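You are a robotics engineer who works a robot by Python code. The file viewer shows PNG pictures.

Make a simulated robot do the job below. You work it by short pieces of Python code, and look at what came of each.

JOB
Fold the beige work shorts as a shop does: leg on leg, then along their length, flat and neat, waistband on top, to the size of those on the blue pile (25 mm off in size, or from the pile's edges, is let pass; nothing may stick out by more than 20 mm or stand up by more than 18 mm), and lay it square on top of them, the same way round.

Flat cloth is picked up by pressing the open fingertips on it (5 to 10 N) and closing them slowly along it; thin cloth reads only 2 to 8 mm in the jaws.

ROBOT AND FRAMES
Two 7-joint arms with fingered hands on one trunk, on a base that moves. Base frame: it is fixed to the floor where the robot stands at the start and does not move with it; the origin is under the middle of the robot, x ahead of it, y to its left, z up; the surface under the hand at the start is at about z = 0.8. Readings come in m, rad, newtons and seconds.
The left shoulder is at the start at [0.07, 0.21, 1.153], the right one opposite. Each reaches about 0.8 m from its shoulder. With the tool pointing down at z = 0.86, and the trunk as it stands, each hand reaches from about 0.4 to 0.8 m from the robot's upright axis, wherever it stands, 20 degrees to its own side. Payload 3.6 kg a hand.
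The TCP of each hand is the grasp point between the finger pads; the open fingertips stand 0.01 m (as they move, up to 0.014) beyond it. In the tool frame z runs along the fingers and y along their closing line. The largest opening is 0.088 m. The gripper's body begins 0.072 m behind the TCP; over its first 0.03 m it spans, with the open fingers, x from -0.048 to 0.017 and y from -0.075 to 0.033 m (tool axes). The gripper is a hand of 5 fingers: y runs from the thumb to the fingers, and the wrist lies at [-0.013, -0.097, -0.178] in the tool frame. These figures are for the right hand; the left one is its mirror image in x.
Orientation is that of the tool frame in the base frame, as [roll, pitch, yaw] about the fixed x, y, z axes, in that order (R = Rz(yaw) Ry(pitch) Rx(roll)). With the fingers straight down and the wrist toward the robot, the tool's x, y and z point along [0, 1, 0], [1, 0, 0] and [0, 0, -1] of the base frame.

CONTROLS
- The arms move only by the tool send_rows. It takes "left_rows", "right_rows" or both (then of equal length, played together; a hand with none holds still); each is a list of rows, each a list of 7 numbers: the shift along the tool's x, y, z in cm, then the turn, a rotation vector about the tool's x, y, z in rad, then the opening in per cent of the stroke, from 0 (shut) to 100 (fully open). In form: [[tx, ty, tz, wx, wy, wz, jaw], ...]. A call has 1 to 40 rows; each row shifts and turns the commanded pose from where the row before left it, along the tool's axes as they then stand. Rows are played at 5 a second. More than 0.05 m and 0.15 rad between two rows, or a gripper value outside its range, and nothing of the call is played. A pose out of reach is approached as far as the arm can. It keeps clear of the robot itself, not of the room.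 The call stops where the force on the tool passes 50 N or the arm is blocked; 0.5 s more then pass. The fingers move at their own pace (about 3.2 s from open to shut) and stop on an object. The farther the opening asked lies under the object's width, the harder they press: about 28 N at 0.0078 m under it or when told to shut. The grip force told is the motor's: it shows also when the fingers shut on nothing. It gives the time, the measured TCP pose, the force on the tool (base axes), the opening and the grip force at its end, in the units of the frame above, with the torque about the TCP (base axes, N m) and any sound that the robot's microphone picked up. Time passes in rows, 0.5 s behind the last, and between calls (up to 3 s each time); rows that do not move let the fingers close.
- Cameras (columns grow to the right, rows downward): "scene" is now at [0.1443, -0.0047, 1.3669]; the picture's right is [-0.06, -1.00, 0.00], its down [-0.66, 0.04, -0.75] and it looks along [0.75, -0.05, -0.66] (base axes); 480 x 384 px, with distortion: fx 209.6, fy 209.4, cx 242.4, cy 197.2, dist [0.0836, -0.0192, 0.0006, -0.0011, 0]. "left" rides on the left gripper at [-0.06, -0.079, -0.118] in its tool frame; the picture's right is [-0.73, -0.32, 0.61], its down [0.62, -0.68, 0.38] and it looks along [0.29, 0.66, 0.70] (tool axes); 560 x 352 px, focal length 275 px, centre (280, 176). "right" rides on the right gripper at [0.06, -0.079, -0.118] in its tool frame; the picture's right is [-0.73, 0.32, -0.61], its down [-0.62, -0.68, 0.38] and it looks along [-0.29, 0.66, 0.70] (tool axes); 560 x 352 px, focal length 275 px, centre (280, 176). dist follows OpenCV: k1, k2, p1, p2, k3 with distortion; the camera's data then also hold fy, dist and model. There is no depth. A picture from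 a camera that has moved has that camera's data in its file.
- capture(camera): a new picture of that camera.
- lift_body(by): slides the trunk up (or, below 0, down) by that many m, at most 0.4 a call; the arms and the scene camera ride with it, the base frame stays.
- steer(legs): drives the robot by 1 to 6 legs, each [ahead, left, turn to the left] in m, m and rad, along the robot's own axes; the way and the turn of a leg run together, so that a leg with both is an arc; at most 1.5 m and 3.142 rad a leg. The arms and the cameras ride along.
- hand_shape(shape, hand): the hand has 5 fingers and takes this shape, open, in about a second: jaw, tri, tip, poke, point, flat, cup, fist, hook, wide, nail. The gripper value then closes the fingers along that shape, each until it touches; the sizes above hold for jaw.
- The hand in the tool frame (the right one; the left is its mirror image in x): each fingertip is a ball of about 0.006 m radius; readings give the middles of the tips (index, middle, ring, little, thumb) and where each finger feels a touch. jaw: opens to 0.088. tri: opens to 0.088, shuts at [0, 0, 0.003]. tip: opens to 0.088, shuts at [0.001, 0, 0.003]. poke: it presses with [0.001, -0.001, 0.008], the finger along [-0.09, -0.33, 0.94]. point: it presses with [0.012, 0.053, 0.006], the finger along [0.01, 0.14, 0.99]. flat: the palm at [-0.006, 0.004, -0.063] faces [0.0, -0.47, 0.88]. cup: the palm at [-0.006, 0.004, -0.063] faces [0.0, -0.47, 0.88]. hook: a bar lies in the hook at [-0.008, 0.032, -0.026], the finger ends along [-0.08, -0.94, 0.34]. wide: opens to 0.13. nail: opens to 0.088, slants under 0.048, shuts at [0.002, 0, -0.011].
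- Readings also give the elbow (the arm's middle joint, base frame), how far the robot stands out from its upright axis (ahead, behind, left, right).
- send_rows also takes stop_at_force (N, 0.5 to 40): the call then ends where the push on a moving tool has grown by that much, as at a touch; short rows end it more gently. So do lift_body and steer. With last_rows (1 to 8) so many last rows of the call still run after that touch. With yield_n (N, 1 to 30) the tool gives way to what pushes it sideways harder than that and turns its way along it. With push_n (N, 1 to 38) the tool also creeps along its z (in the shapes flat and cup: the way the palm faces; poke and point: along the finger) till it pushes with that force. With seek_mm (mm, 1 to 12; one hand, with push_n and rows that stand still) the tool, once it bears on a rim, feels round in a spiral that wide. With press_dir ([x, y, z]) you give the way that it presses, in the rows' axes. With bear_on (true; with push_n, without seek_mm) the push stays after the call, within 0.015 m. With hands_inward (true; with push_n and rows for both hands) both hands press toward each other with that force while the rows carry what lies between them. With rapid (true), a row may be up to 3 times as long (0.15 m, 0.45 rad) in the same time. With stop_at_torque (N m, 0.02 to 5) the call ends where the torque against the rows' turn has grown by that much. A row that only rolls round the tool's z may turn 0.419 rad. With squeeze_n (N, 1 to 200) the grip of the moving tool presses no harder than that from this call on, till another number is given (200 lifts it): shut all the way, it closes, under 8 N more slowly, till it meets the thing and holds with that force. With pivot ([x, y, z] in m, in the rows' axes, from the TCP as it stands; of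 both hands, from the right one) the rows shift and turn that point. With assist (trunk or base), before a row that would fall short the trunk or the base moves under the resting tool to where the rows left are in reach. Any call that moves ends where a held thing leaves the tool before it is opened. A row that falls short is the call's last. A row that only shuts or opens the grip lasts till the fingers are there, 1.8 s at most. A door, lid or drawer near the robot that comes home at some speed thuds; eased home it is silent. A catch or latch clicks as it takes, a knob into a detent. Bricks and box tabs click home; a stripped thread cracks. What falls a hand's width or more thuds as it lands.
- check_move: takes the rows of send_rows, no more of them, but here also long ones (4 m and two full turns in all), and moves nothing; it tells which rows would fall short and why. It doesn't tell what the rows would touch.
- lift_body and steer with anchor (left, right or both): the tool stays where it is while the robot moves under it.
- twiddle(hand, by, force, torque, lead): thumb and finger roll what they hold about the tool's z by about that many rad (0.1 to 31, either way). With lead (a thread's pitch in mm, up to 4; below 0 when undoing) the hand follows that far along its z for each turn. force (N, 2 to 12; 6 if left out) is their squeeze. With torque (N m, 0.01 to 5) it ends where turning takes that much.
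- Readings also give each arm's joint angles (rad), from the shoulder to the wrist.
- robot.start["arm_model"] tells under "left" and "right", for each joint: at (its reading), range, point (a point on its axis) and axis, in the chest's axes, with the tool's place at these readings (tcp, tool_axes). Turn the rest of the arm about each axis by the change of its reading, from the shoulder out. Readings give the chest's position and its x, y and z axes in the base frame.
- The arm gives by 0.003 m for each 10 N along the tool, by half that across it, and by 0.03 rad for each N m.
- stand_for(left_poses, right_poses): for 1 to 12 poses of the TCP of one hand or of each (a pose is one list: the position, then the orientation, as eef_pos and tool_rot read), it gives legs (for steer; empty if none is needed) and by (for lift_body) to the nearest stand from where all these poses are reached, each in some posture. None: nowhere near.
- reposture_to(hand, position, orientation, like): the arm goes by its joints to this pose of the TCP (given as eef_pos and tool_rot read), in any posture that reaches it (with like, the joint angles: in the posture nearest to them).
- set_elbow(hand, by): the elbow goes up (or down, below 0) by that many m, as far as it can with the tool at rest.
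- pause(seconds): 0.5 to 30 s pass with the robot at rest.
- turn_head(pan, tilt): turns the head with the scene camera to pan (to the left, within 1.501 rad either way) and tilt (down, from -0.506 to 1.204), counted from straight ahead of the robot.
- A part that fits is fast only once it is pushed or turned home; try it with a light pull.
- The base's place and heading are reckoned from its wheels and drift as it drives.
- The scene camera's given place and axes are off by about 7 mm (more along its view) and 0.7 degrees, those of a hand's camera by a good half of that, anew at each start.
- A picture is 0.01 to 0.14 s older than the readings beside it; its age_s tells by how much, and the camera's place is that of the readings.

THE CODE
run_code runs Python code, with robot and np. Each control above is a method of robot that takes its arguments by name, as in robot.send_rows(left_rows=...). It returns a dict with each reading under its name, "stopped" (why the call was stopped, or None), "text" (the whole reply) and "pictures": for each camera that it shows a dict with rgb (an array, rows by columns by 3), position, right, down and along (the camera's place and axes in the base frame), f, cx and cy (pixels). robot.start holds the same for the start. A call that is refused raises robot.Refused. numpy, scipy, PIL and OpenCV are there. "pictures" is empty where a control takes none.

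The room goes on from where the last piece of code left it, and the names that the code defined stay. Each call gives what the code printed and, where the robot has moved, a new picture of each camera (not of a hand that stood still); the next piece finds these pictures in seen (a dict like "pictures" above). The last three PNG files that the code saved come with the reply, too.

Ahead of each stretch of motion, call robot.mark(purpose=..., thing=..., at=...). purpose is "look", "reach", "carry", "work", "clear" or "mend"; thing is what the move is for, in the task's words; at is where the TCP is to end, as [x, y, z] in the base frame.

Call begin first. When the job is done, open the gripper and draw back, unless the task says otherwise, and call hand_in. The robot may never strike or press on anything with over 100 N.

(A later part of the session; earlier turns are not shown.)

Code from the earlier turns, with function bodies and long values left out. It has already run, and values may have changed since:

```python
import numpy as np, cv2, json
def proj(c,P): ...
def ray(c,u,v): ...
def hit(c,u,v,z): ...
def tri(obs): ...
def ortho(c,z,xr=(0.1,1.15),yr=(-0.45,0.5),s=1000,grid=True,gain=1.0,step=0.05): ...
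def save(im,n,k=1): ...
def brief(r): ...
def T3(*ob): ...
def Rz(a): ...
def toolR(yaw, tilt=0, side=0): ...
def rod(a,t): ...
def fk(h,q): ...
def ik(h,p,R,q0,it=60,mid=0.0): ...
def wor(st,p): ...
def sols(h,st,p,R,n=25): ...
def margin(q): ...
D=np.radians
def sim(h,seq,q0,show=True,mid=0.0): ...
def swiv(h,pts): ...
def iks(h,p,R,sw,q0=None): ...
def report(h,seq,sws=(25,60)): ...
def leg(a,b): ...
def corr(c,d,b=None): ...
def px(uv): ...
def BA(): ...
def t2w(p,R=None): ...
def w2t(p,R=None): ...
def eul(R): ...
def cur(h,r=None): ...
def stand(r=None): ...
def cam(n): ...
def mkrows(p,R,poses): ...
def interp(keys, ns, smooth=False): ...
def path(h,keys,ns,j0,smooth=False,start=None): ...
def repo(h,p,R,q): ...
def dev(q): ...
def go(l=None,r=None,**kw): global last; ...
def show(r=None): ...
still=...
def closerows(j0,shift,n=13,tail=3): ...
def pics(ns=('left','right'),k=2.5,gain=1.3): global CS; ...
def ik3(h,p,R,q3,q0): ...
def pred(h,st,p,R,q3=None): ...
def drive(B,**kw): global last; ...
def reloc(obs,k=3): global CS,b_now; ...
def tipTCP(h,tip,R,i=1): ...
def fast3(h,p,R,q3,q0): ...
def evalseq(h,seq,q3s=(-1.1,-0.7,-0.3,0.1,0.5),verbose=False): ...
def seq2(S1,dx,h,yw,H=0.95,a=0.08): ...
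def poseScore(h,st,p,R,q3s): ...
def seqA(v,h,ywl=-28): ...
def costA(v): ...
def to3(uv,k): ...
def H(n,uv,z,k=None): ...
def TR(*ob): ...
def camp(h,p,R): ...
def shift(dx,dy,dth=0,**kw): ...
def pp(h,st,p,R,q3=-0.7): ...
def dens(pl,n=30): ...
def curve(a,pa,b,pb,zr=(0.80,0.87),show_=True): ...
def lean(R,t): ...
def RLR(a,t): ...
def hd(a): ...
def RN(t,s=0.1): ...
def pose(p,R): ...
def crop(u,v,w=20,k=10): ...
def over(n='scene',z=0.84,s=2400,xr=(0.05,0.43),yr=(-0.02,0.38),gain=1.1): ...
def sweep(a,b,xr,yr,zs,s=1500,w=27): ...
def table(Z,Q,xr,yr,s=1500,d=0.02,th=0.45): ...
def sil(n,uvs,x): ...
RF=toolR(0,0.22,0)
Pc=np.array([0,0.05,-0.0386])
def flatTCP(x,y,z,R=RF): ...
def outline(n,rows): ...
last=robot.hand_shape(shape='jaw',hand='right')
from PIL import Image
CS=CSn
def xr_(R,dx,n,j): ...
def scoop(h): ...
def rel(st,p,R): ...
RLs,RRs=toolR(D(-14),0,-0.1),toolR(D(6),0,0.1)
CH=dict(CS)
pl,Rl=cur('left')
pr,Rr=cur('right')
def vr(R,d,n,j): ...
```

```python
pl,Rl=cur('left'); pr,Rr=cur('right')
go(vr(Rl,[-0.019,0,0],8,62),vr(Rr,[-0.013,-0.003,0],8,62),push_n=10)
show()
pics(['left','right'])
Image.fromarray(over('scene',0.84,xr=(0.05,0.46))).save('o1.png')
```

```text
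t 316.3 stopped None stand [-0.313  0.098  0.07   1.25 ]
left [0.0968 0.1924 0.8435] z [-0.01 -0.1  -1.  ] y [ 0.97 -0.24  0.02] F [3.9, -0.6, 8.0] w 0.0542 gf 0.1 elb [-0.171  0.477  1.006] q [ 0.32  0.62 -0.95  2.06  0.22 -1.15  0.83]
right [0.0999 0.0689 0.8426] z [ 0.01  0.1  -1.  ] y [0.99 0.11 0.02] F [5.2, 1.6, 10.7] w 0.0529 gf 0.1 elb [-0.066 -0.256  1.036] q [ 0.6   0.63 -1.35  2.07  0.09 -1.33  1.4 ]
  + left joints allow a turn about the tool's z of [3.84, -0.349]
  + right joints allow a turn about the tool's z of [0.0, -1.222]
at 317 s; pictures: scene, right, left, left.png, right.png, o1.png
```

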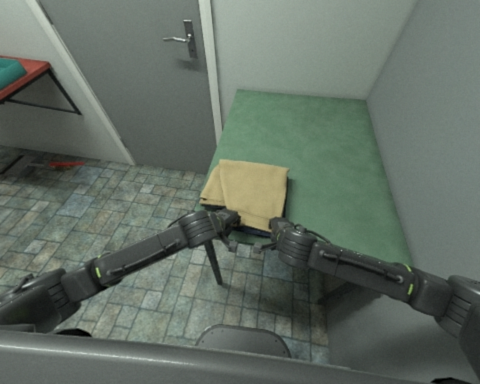

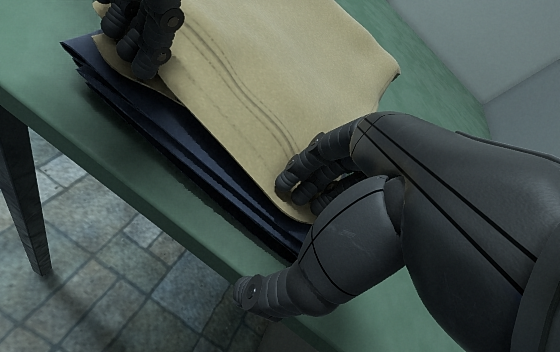

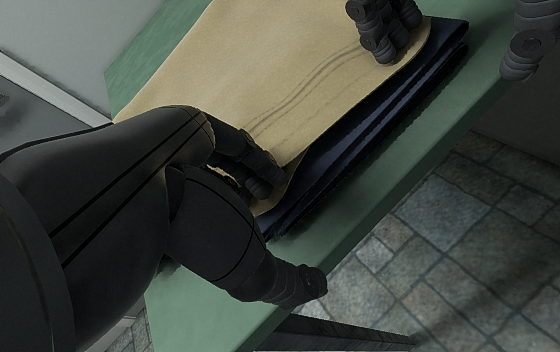

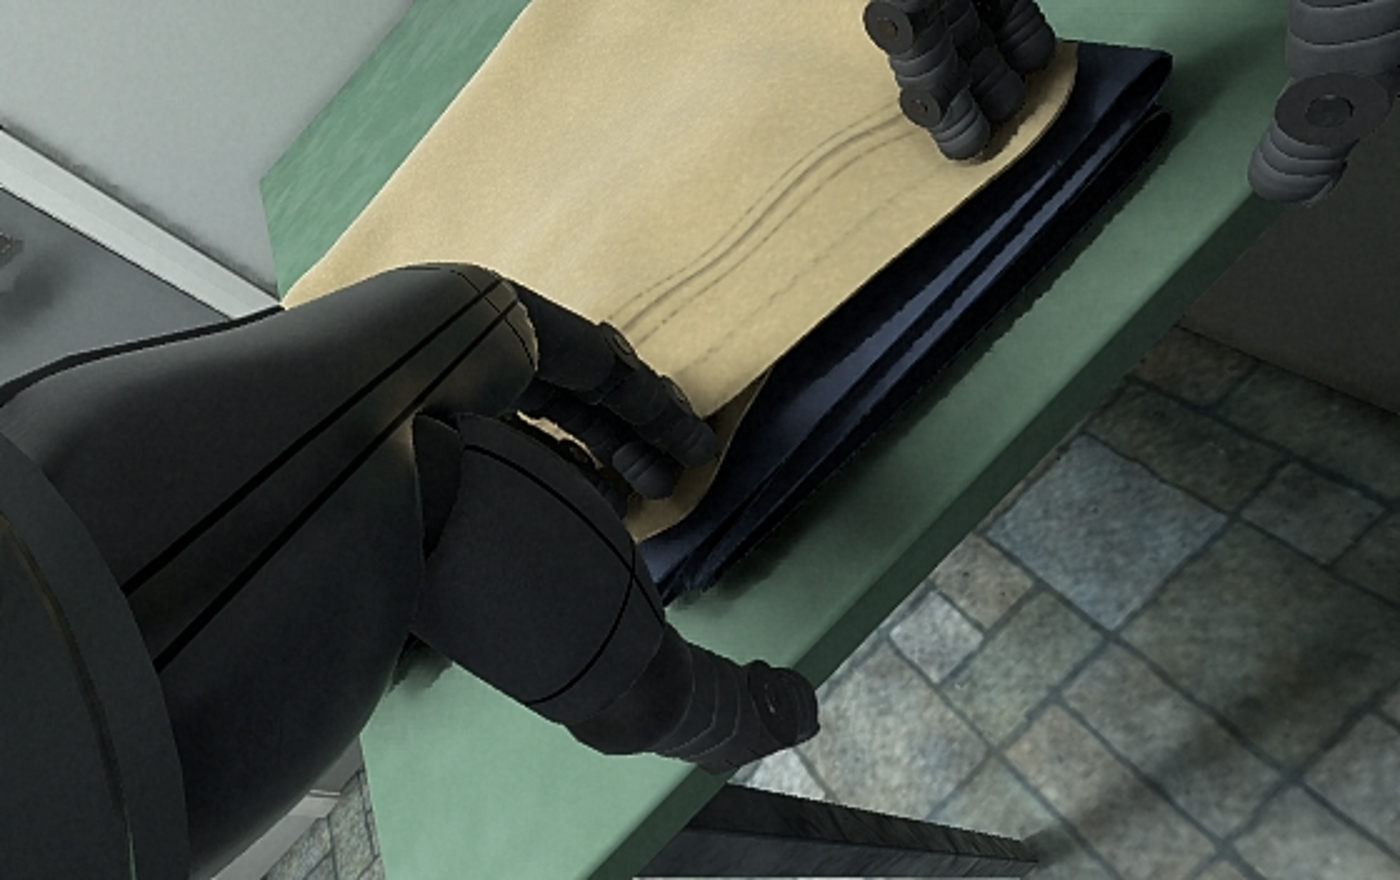

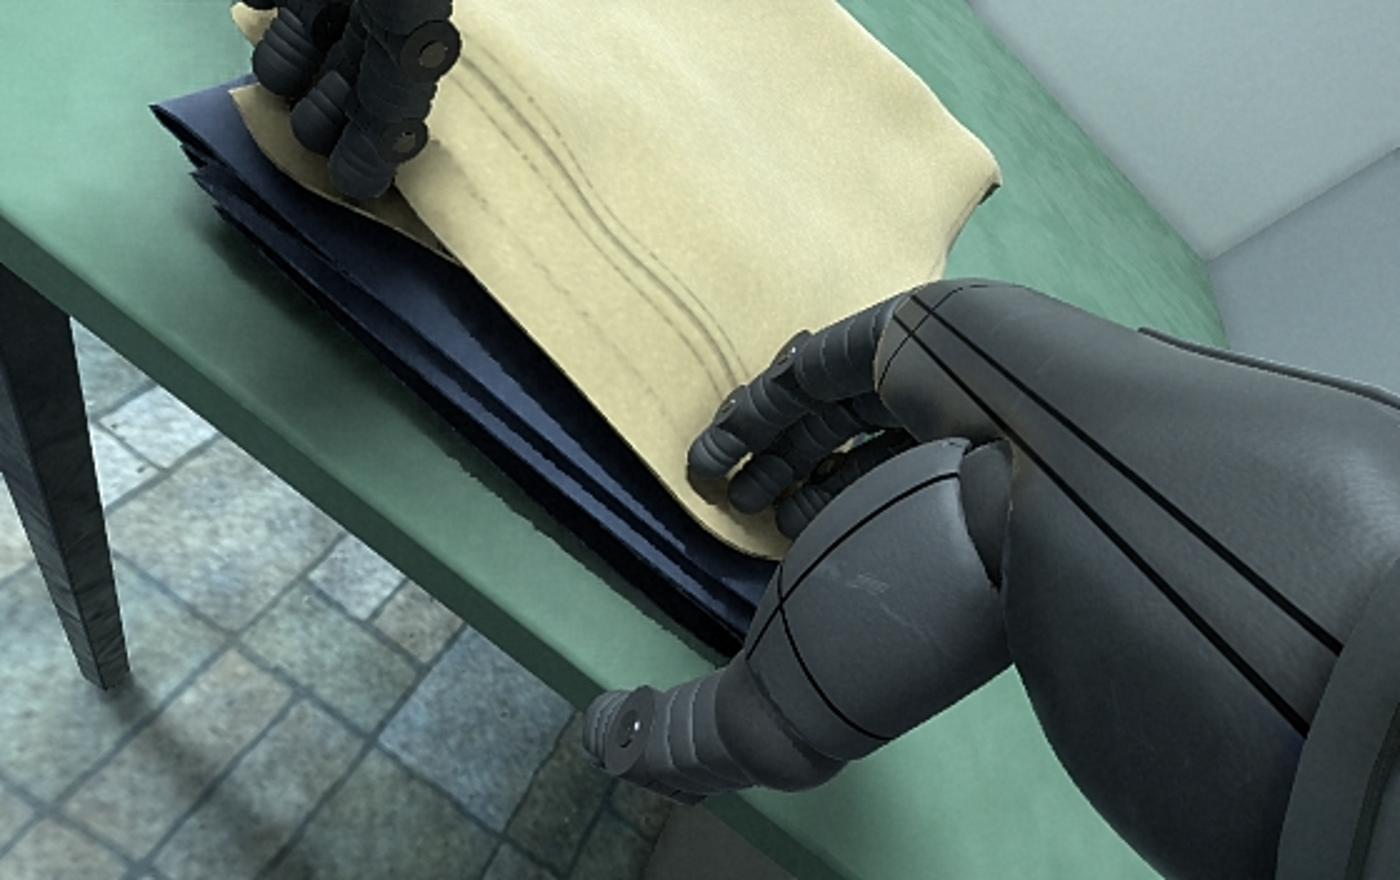

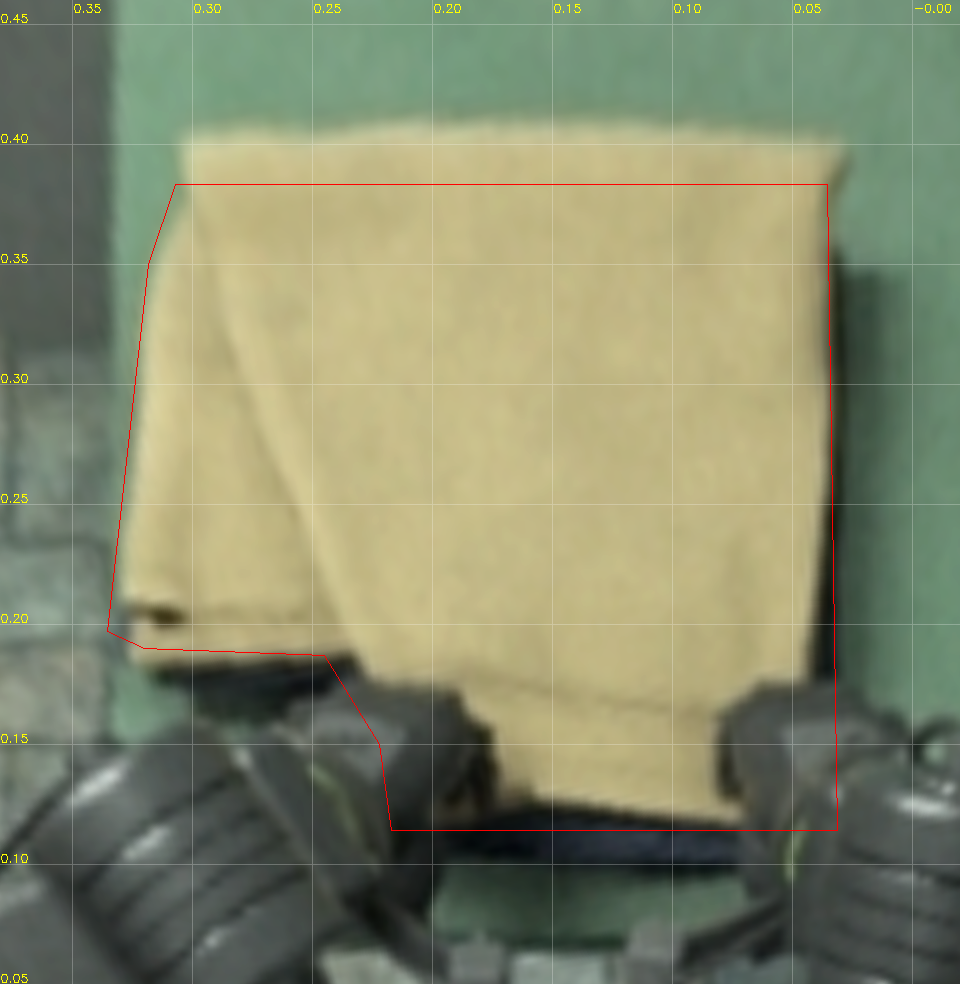

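```python
pl,Rl=cur('left'); pr,Rr=cur('right')
PL=np.array([0.135,0.205,0.895]); PR=np.array([0.135,0.07,0.895])
RL2,RR2=toolR(D(-12),0.08,-0.08),toolR(D(5),0.08,0.08)
l=path('left',[(pl+[0,0,0.022],Rl,62),(PL,RL2,80)],[3,4],62)
r_=path('right',[(pr+[0,0,0.022],Rr,62),(PR,RR2,80)],[3,4],62)
robot.mark(purpose='reach',thing='fold of the beige work shorts',at=list(w2t(flatTCP(0.377,0.258,0.885))))
ck=robot.check_move(left_rows=l,right_rows=r_)['text']; print(ck[:100])
if ck.startswith('every row'): go(l,r_)
show()
pics(['left','right'])
Image.fromarray(over('scene',0.84,xr=(0.05,0.46))).save('o1.png')
```

```text
every row is in reach
left fingertips at the last pose, as now bent (base frame): [[0.155, 0.185, 0.
t 318.5 stopped None stand [-0.312  0.098  0.07   1.25 ]
left [0.1343 0.2054 0.8909] z [ 0.05 -0.09 -0.99] y [ 0.98 -0.2   0.06] F [-0.3, 0.3, 0.4] w 0.0706 gf 0.0 elb [-0.149  0.479  1.016] q [ 0.41  0.62 -0.89  2.09  0.28 -1.23  0.81]
right [0.1328 0.0696 0.8894] z [ 0.05  0.09 -0.99] y [1.   0.08 0.05] F [-0.7, -1.0, -0.3] w 0.0673 gf 0.1 elb [-0.036 -0.253  1.061] q [ 0.75  0.63 -1.35  2.1   0.2  -1.41  1.41]
  + left joints allow a turn about the tool's z of [3.84, -0.175]
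  + right joints allow a turn about the tool's z of [0.0, -1.222]
at 319 s; pictures: scene, right, left, left.png, right.png, o1.png
```

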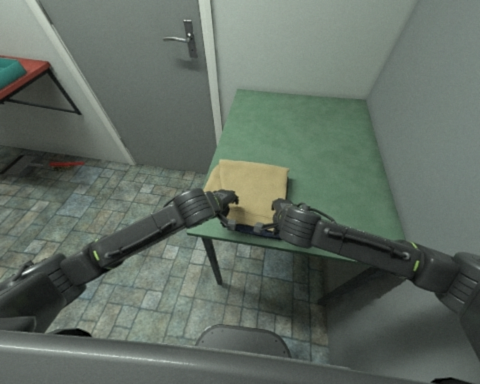

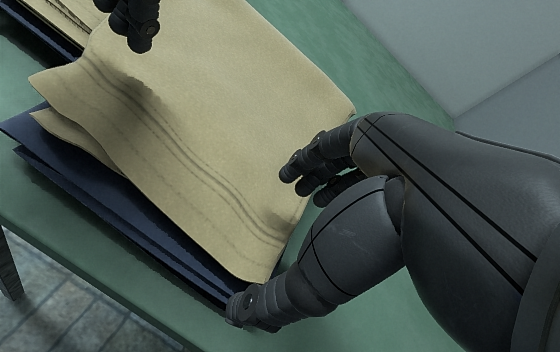

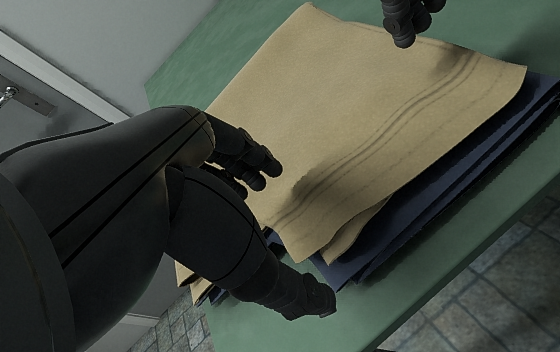

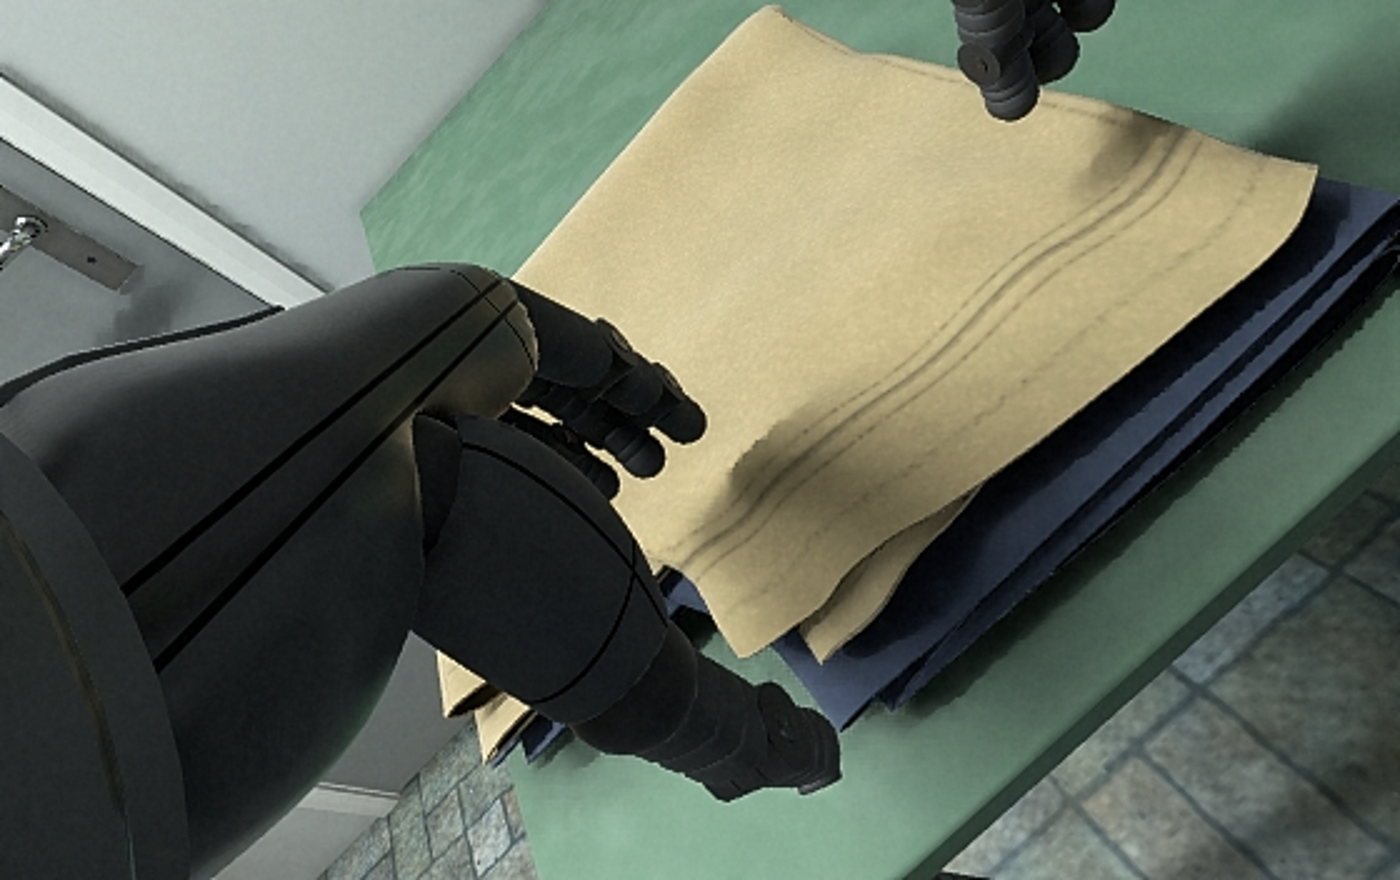

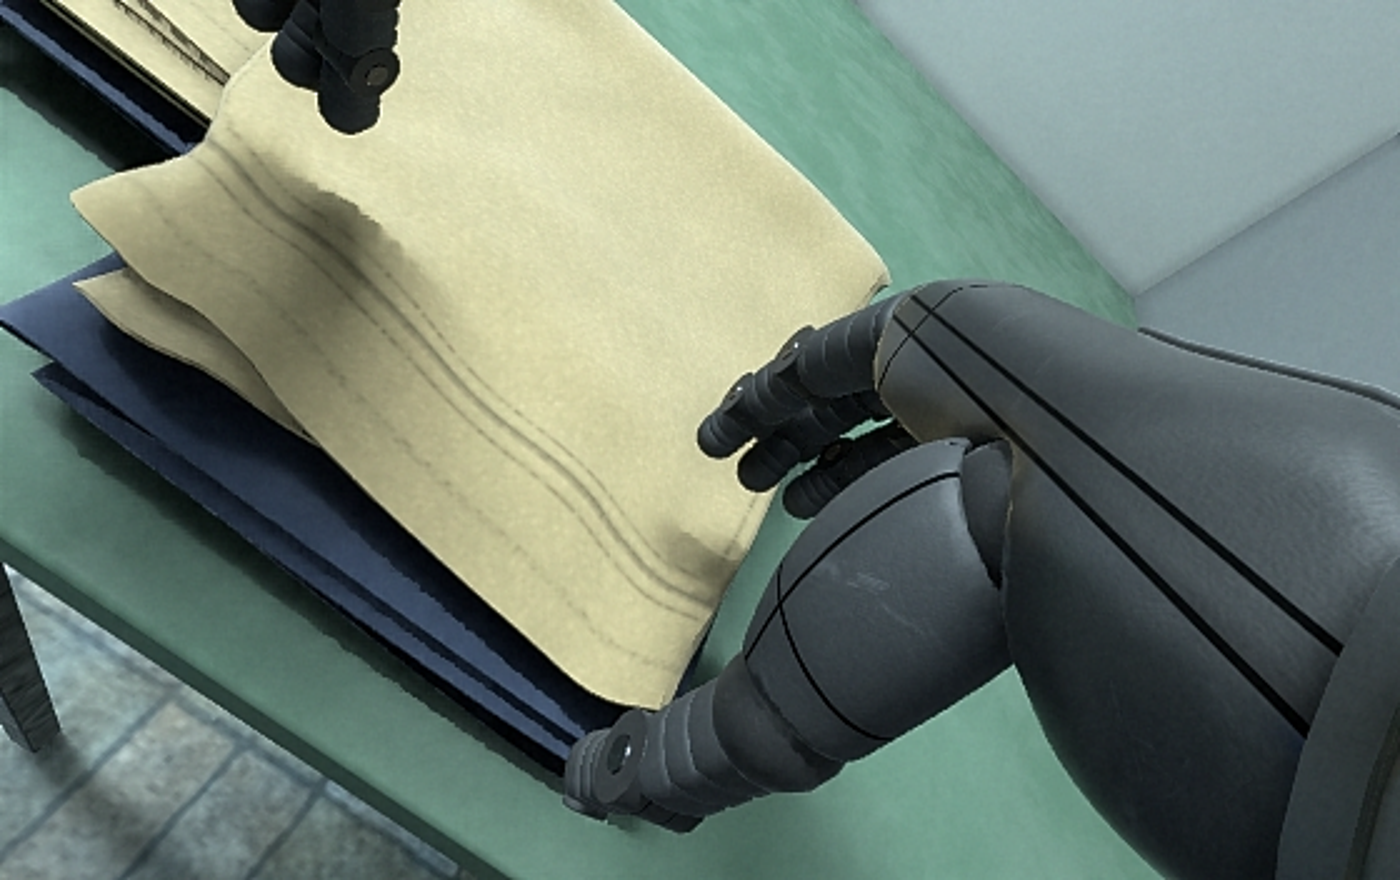

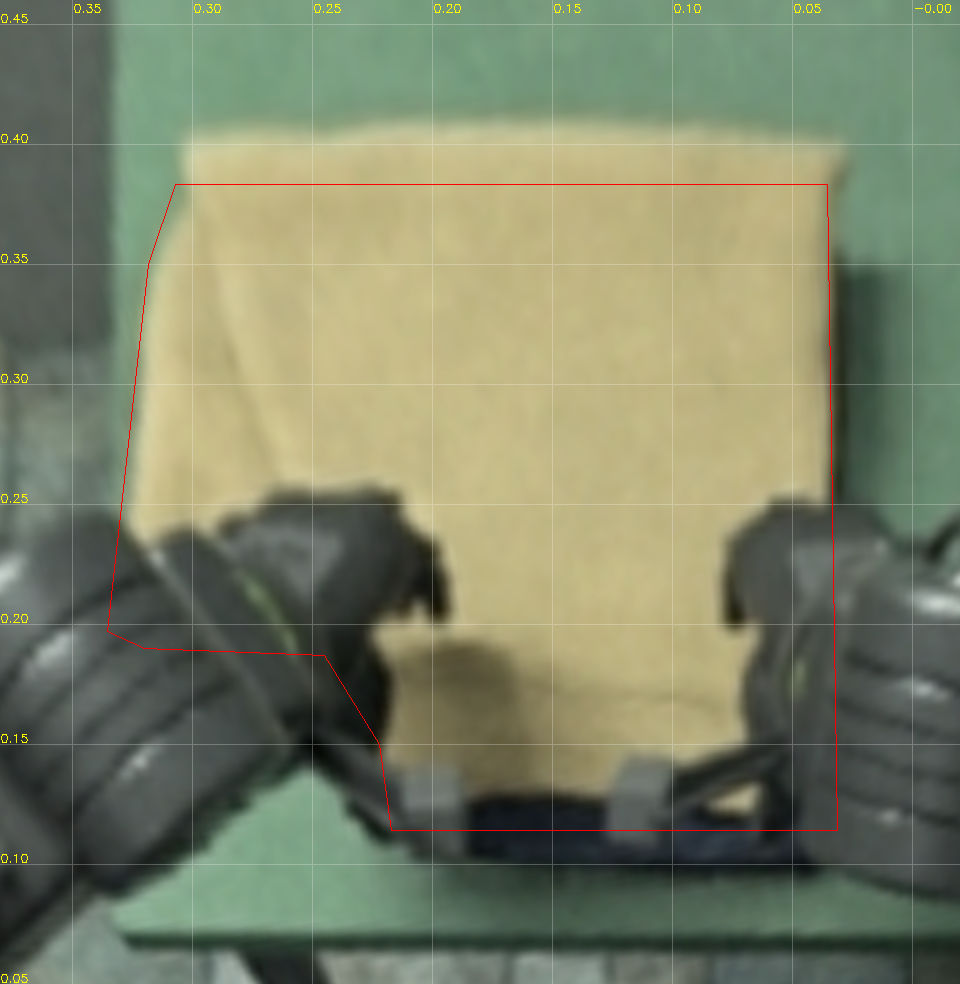

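```python
def P_(name,*ob):
    p,e=TR(*ob); print(name,np.round(p,4),np.round(np.abs(e).max(),1))
P_('top-left corner',('left',(742,657)),('right',(72,194)))
P_('lower-left corner',('left',(822,663)),('right',(75,284)))
P_('crease corner',('left',(1317,166)),('right',(661,709)))
P_('stitch at crease',('left',(1183,128)),('right',(719,598)))
P_('stitch at left edge',('left',(680,568)),('right',(205,140)))
P_('nose right',('left',(775,5)),('right',(888,276)))
P_('edge crossing',('left',(982,487)),('right',(318,445)))
print('pile corner',[np.round(H('right',(0,322),z),3) for z in (0.832,)])
CH2=dict(CS)
```

```text
top-left corner [0.1373 0.2252 0.8492] 0.3
lower-left corner [0.1239 0.2102 0.8428] 0.5
crease corner [0.1257 0.0437 0.8467] 0.1
stitch at crease [0.16   0.0434 0.8508] 2.1
stitch at left edge [0.1719 0.2255 0.8517] 0.2
nose right [0.3566 0.0381 0.8703] 0.7
edge crossing [0.127  0.1503 0.8453] 0.4
pile corner [array([0.112, 0.216, 0.832])]
at 319 s; pictures: none, as the robot has not moved
```

```python
def crop(C,n,box,k=10,gain=1.4):
    x0,y0,x1,y1=box
    a=np.clip(C[n]['rgb'][y0:y1,x0:x1]*gain,0,255).astype(np.uint8)
    return np.array(Image.fromarray(a).resize(((x1-x0)*k,(y1-y0)*k),Image.BICUBIC))
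a=crop(CH,'left',(155,270,235,345),8); b=crop(CH2,'left',(160,245,240,320),8)
Image.fromarray(np.hstack([a,b])).save('c.png')
a=crop(CH,'right',(0,0,110,80),6); b=crop(CH2,'right',(0,0,110,80),6)
Image.fromarray(np.hstack([a,b])).save('d.png')
print(CH['left']['position'],CH2['left']['position'])
```

```text
[0.0599 0.1733 1.0142] [0.0381 0.1772 1.006 ]
at 319 s; pictures: c.png, d.png
```

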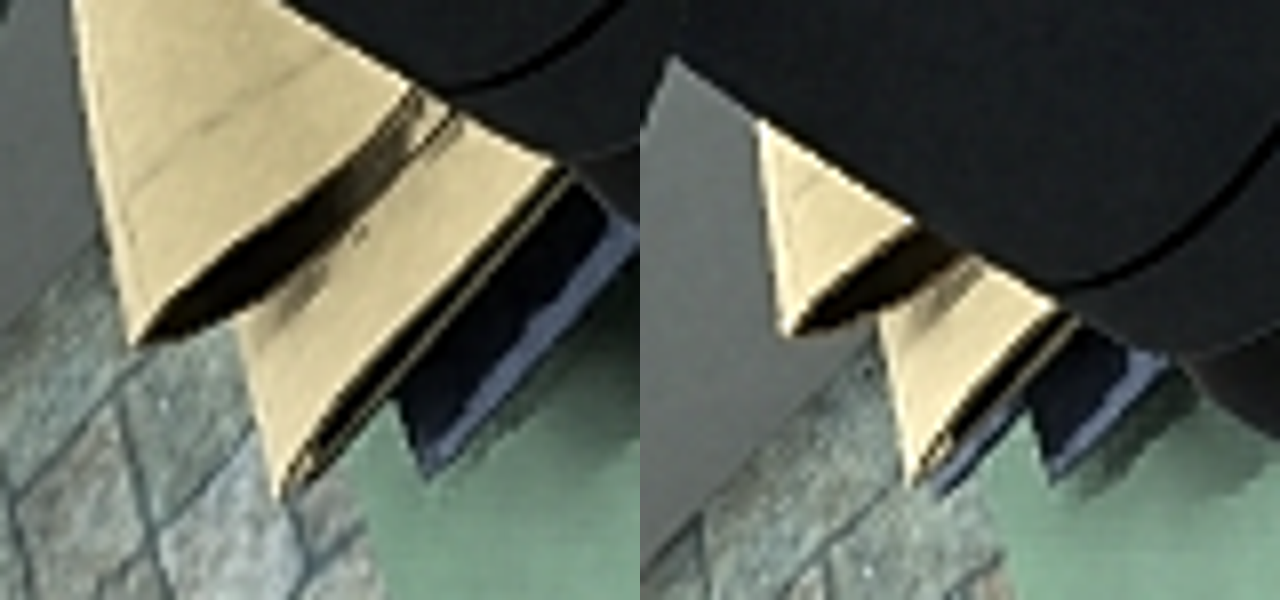

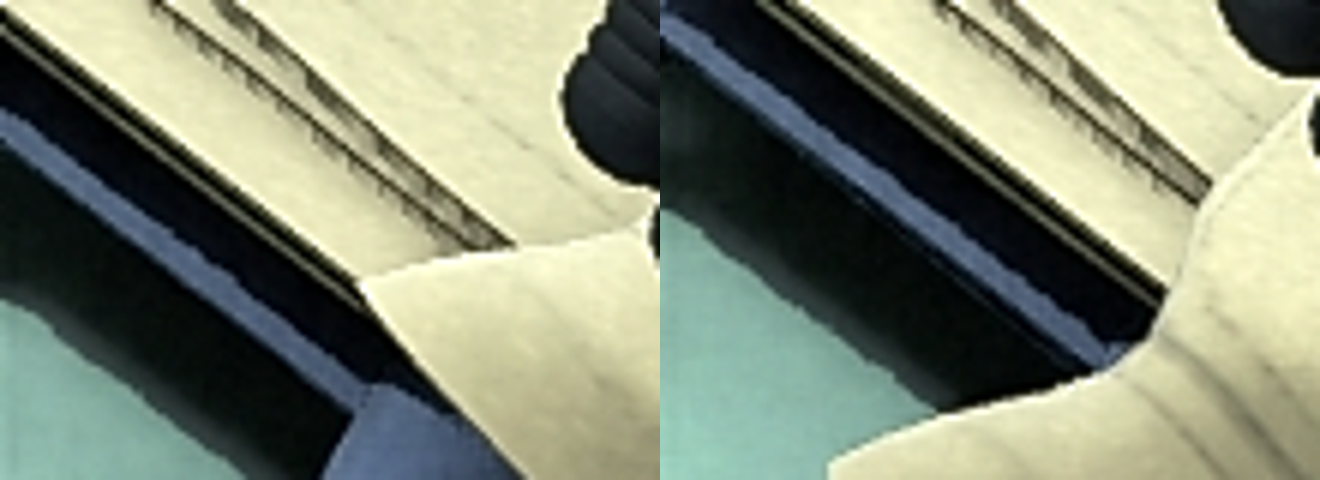

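```python
def px(x0,y0,u,v,k): return (x0+(u+.5)/k-.5, y0+(v+.5)/k-.5)
for nm,a,b in (('top leg',(135,347),(787-640,336)),('bottom leg',(282,498),(912-640,490)),('pile lower',(428,480),(1052-640,485))):
    p,e=tri([(CH['left'],*px(155,270,*a,8)),(CH2['left'],*px(160,245,*b,8))]); print(nm,np.round(p,4),np.round(e,1).tolist())
    print('   ',[np.round(hit(CH2['left'],*px(160,245,*b,8),z),3) for z in (0.83,0.84,0.85)])
for nm,uv,z in (('bottom hem',(1000-660,175),0.836),('top leg lower ply',(1100-660,120),0.839),('top leg upper ply',(1130-660,110),0.842)):
    print(nm,np.round(hit(CH2['right'],*px(0,0,*uv,6),z),3))
```

```text
top leg [0.2046 0.3293 0.8463] [[0.2, -0.1], [-0.2, 0.1]]
    [array([0.221, 0.345, 0.83 ]), array([0.211, 0.335, 0.84 ]), array([0.201, 0.325, 0.85 ])]
bottom leg [0.1883 0.3301 0.8319] [[-0.1, 0.1], [0.1, -0.0]]
    [array([0.19 , 0.332, 0.83 ]), array([0.181, 0.323, 0.84 ]), array([0.173, 0.314, 0.85 ])]
pile lower [0.1844 0.3215 0.8205] [[0.0, -0.0], [-0.0, 0.0]]
    [array([0.177, 0.314, 0.83 ]), array([0.169, 0.306, 0.84 ]), array([0.161, 0.299, 0.85 ])]
bottom hem [0.189 0.261 0.836]
top leg lower ply [0.203 0.263 0.839]
top leg upper ply [0.205 0.26  0.842]
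at 319 s; pictures: none, as the robot has not moved
```

```python
tl=flatTCP(0.378,0.258,0.888); tr=flatTCP(0.378,0.074,0.888)
robot.mark(purpose='reach',thing='fold of the beige work shorts',at=list(w2t(tr)))
last=robot.hand_shape(shape='flat',hand='left'); last=robot.hand_shape(shape='flat',hand='right')
l=path('left',[(np.array([0.25,0.245,0.875]),toolR(D(-5),0.19,-0.02),100),(tl,RF,100)],[5,5],100,smooth=True)
r_=path('right',[(np.array([0.25,0.072,0.875]),toolR(D(3),0.19,0.03),100),(tr,RF,100)],[5,5],100,smooth=True)
ck=robot.check_move(left_rows=l,right_rows=r_)['text']; print(ck[:100])
if ck.startswith('every row'): go(l,r_)
show(); pics(('left','right'))
for h in ('left','right'):
    p,R=cur(h); print(h,np.round([p+R@np.array(t) for t in last[h+'_fingertips']],3).tolist())
CB=dict(CS)
print('L',outline('left',range(5,215,20))); print('R',outline('right',range(5,225,20)))
```

```text
every row is in reach
left fingertips at the last pose, as now bent (base frame): [[0.403, 0.232, 0.
t 323.0 stopped None stand [-0.311  0.098  0.07   1.251]
left [0.3366 0.2582 0.8387] z [ 0.22 -0.   -0.98] y [ 0.98 -0.    0.22] F [-0.9, 0.6, 1.0] w 0.0 gf 0.0 elb [-0.06   0.399  1.032] q [ 0.69  0.31 -0.85  1.18  0.14 -0.79  0.76]
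right [0.3378 0.0734 0.84  ] z [ 0.22  0.   -0.98] y [ 0.98 -0.    0.22] F [0.1, 0.4, -0.1] w 0.0 gf 0.1 elb [ 0.014 -0.152  1.071] q [ 0.91  0.29 -1.32  1.18  0.12 -0.96  1.3 ]
  + left joints allow a turn about the tool's z of [0.698, -1.396]
  + right joints allow a turn about the tool's z of [1.047, -0.698]
left [[0.411, 0.248, 0.876], [0.42, 0.267, 0.874], [0.413, 0.285, 0.876], [0.391, 0.305, 0.879], [0.374, 0.224, 0.887]]
right [[0.412, 0.084, 0.879], [0.421, 0.064, 0.875], [0.413, 0.047, 0.877], [0.393, 0.026, 0.883], [0.376, 0.107, 0.889]]
L [(np.float64(0.145), np.float64(0.8672)), (np.float64(0.157), np.float64(0.8667)), (np.float64(0.169), np.float64(0.8662)), (np.float64(0.183), np.float64(0.866)), (np.float64(0.197), np.float64(0.8654)), (np.float64(0.213), np.float64(0.8652)), (np.float64(0.228), np.float64(0.8641)), (np.float64(0.245), np.float64(0.863)), (np.float64(0.265), np.float64(0.865)), (np.float64(0.284), np.float64(0.8633)), (np.float64(0.3), np.float64(0.857))]
R [(np.float64(0.194), np.float64(0.8657)), (np.float64(0.182), np.float64(0.8654)), (np.float64(0.168), np.float64(0.8666)), (np.float64(0.154), np.float64(0.8672)), (np.float64(0.139), np.float64(0.8677)), (np.float64(0.124), np.float64(0.8674)), (np.float64(0.107), np.float64(0.868)), (np.float64(0.09), np.float64(0.8686)), (np.float64(0.072), np.float64(0.8679)), (np.float64(0.053), np.float64(0.8667)), (np.float64(0.039), np.float64(0.8585))]
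at 323 s; pictures: scene, right, left, left.png, right.png
```

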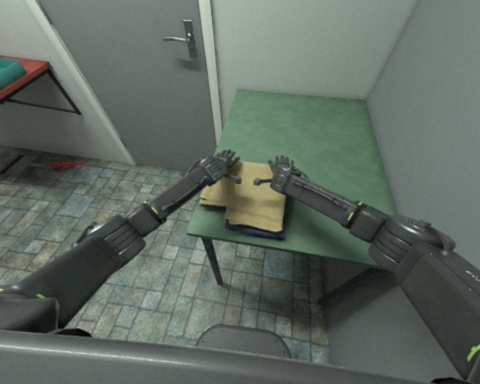

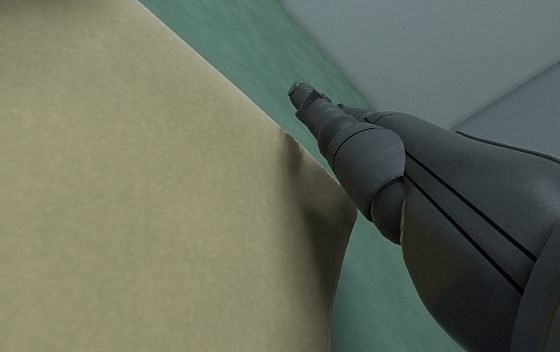

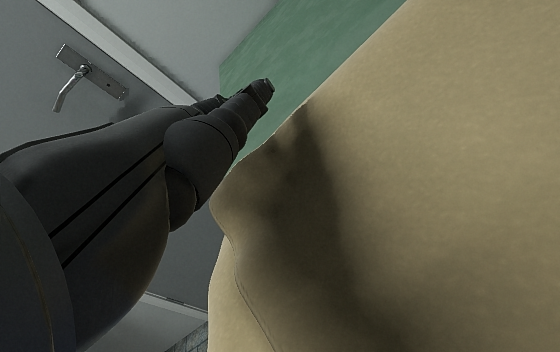

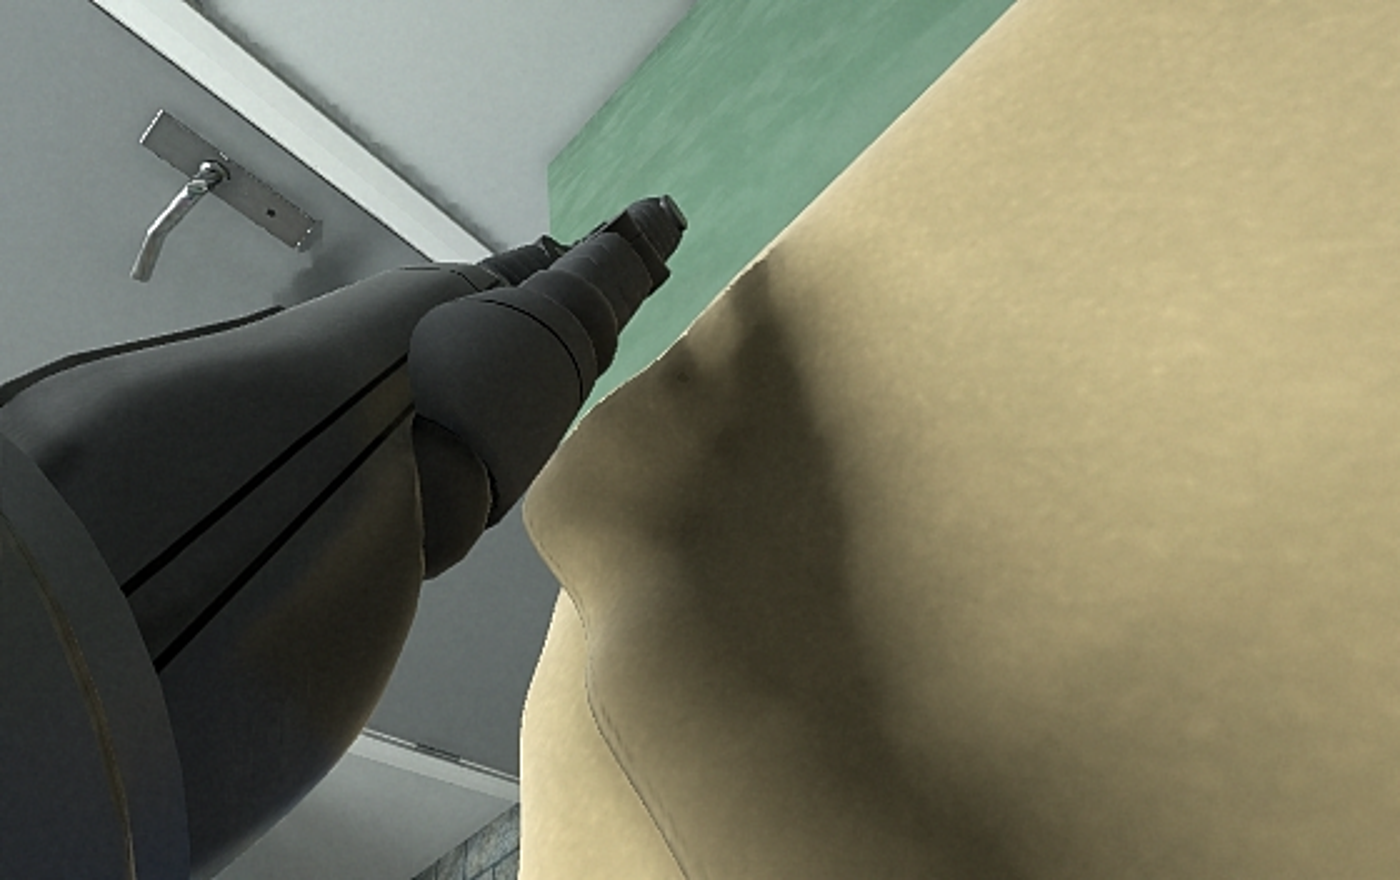

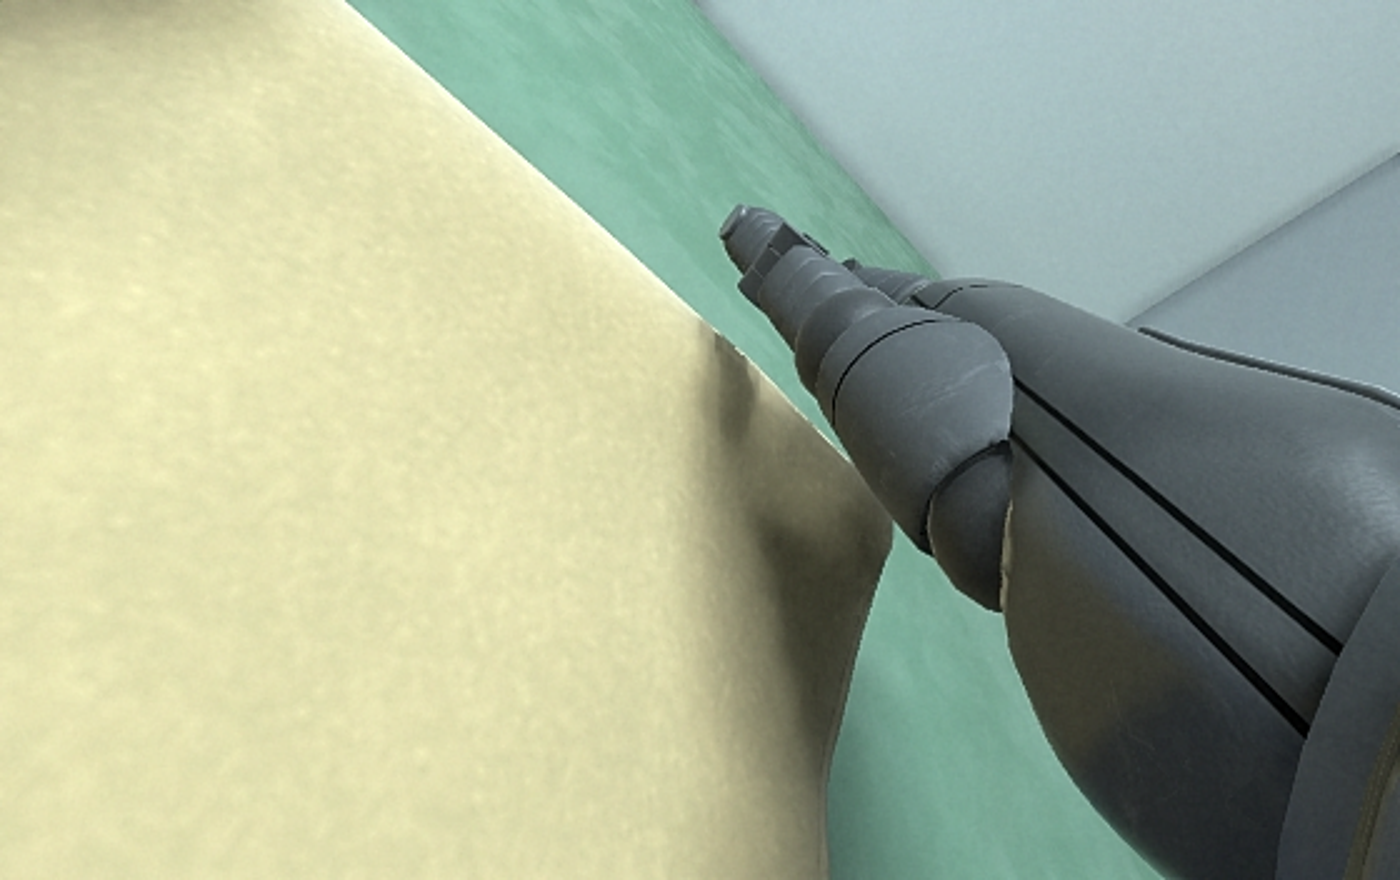

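```python
robot.mark(purpose='work',thing='fold of the beige work shorts',at=list(w2t(flatTCP(0.378,0.074,0.848))))
go(path('left',[(flatTCP(0.378,0.258,0.857),RF,100)],[4],100),path('right',[(flatTCP(0.378,0.074,0.857),RF,100)],[4],100))
dn=[float(v) for v in RF.T@np.array([0,0,-1.0])]
go(still(9,100),still(9,100),push_n=14,press_dir=dn); show()
for h in ('left','right'):
    p,R=cur(h); print(h,np.round(p+R@Pc,3))
robot.mark(purpose='clear',thing='fold of the beige work shorts',at=list(w2t(tr)))
go(path('left',[(tl+[0,0,0.004],RF,100)],[4],100),path('right',[(tr+[0,0,0.004],RF,100)],[4],100))
show(); pics(('left','right'))
f=lambda o:[(float(a),float(b)) for a,b in o]
print('L',f(outline('left',range(5,215,20)))); print('R',f(outline('right',range(5,225,20))))
Image.fromarray(over('scene',0.84,xr=(0.05,0.46))).save('o1.png')
```

```text
t 326.8 stopped None stand [-0.315  0.098  0.07   1.251]
left [0.3385 0.2571 0.7934] z [ 0.24  0.   -0.97] y [ 0.97 -0.    0.24] F [-0.6, -0.2, 10.9] w 0.0806 gf 0.0 elb [-0.059  0.374  1.025] q [ 0.67  0.23 -0.85  0.97  0.03 -0.62  0.8 ]
right [0.3382 0.0744 0.7965] z [ 0.24  0.   -0.97] y [ 0.97 -0.    0.24] F [0.0, 0.8, 10.4] w 0.0806 gf 0.1 elb [ 0.006 -0.127  1.055] q [ 0.85  0.21 -1.32  0.98  0.01 -0.82  1.36]
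  + left_mean force [-0.58, 0.4, 5.64]
  + right_mean force [0.43, -0.19, 6.26]
  + left joints allow a turn about the tool's z of [0.349, -1.047]
  + right joints allow a turn about the tool's z of [0.873, -0.698]
left [0.378 0.257 0.843]
right [0.378 0.074 0.846]
t 328.4 stopped None stand [-0.311  0.098  0.07   1.251]
left [0.3378 0.2586 0.8368] z [ 0.21  0.   -0.98] y [0.98 0.   0.21] F [-0.6, 0.3, 0.5] w 0.0 gf 0.0 elb [-0.06   0.394  1.031] q [ 0.69  0.29 -0.83  1.17  0.14 -0.8   0.74]
right [0.3378 0.0732 0.8377] z [ 0.21 -0.   -0.98] y [ 0.98 -0.    0.21] F [-0.2, -0.1, -1.0] w 0.0 gf 0.0 elb [ 0.012 -0.149  1.067] q [ 0.89  0.28 -1.29  1.16  0.12 -0.96  1.27]
  + left joints allow a turn about the tool's z of [0.698, -1.222]
  + right joints allow a turn about the tool's z of [1.047, -0.698]
L [(0.142, 0.8613), (0.154, 0.8607), (0.166, 0.8597), (0.179, 0.8589), (0.193, 0.8582), (0.207, 0.8574), (0.223, 0.857), (0.242, 0.8574), (0.26, 0.8575), (0.279, 0.8555), (0.297, 0.8514)]
R [(0.199, 0.8579), (0.186, 0.8579), (0.173, 0.8587), (0.158, 0.8603), (0.142, 0.8616), (0.127, 0.8609), (0.112, 0.8605), (0.094, 0.8611), (0.075, 0.8612), (0.057, 0.8594), (0.041, 0.8529)]
at 328 s; pictures: scene, left.png, right.png, o1.png
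```

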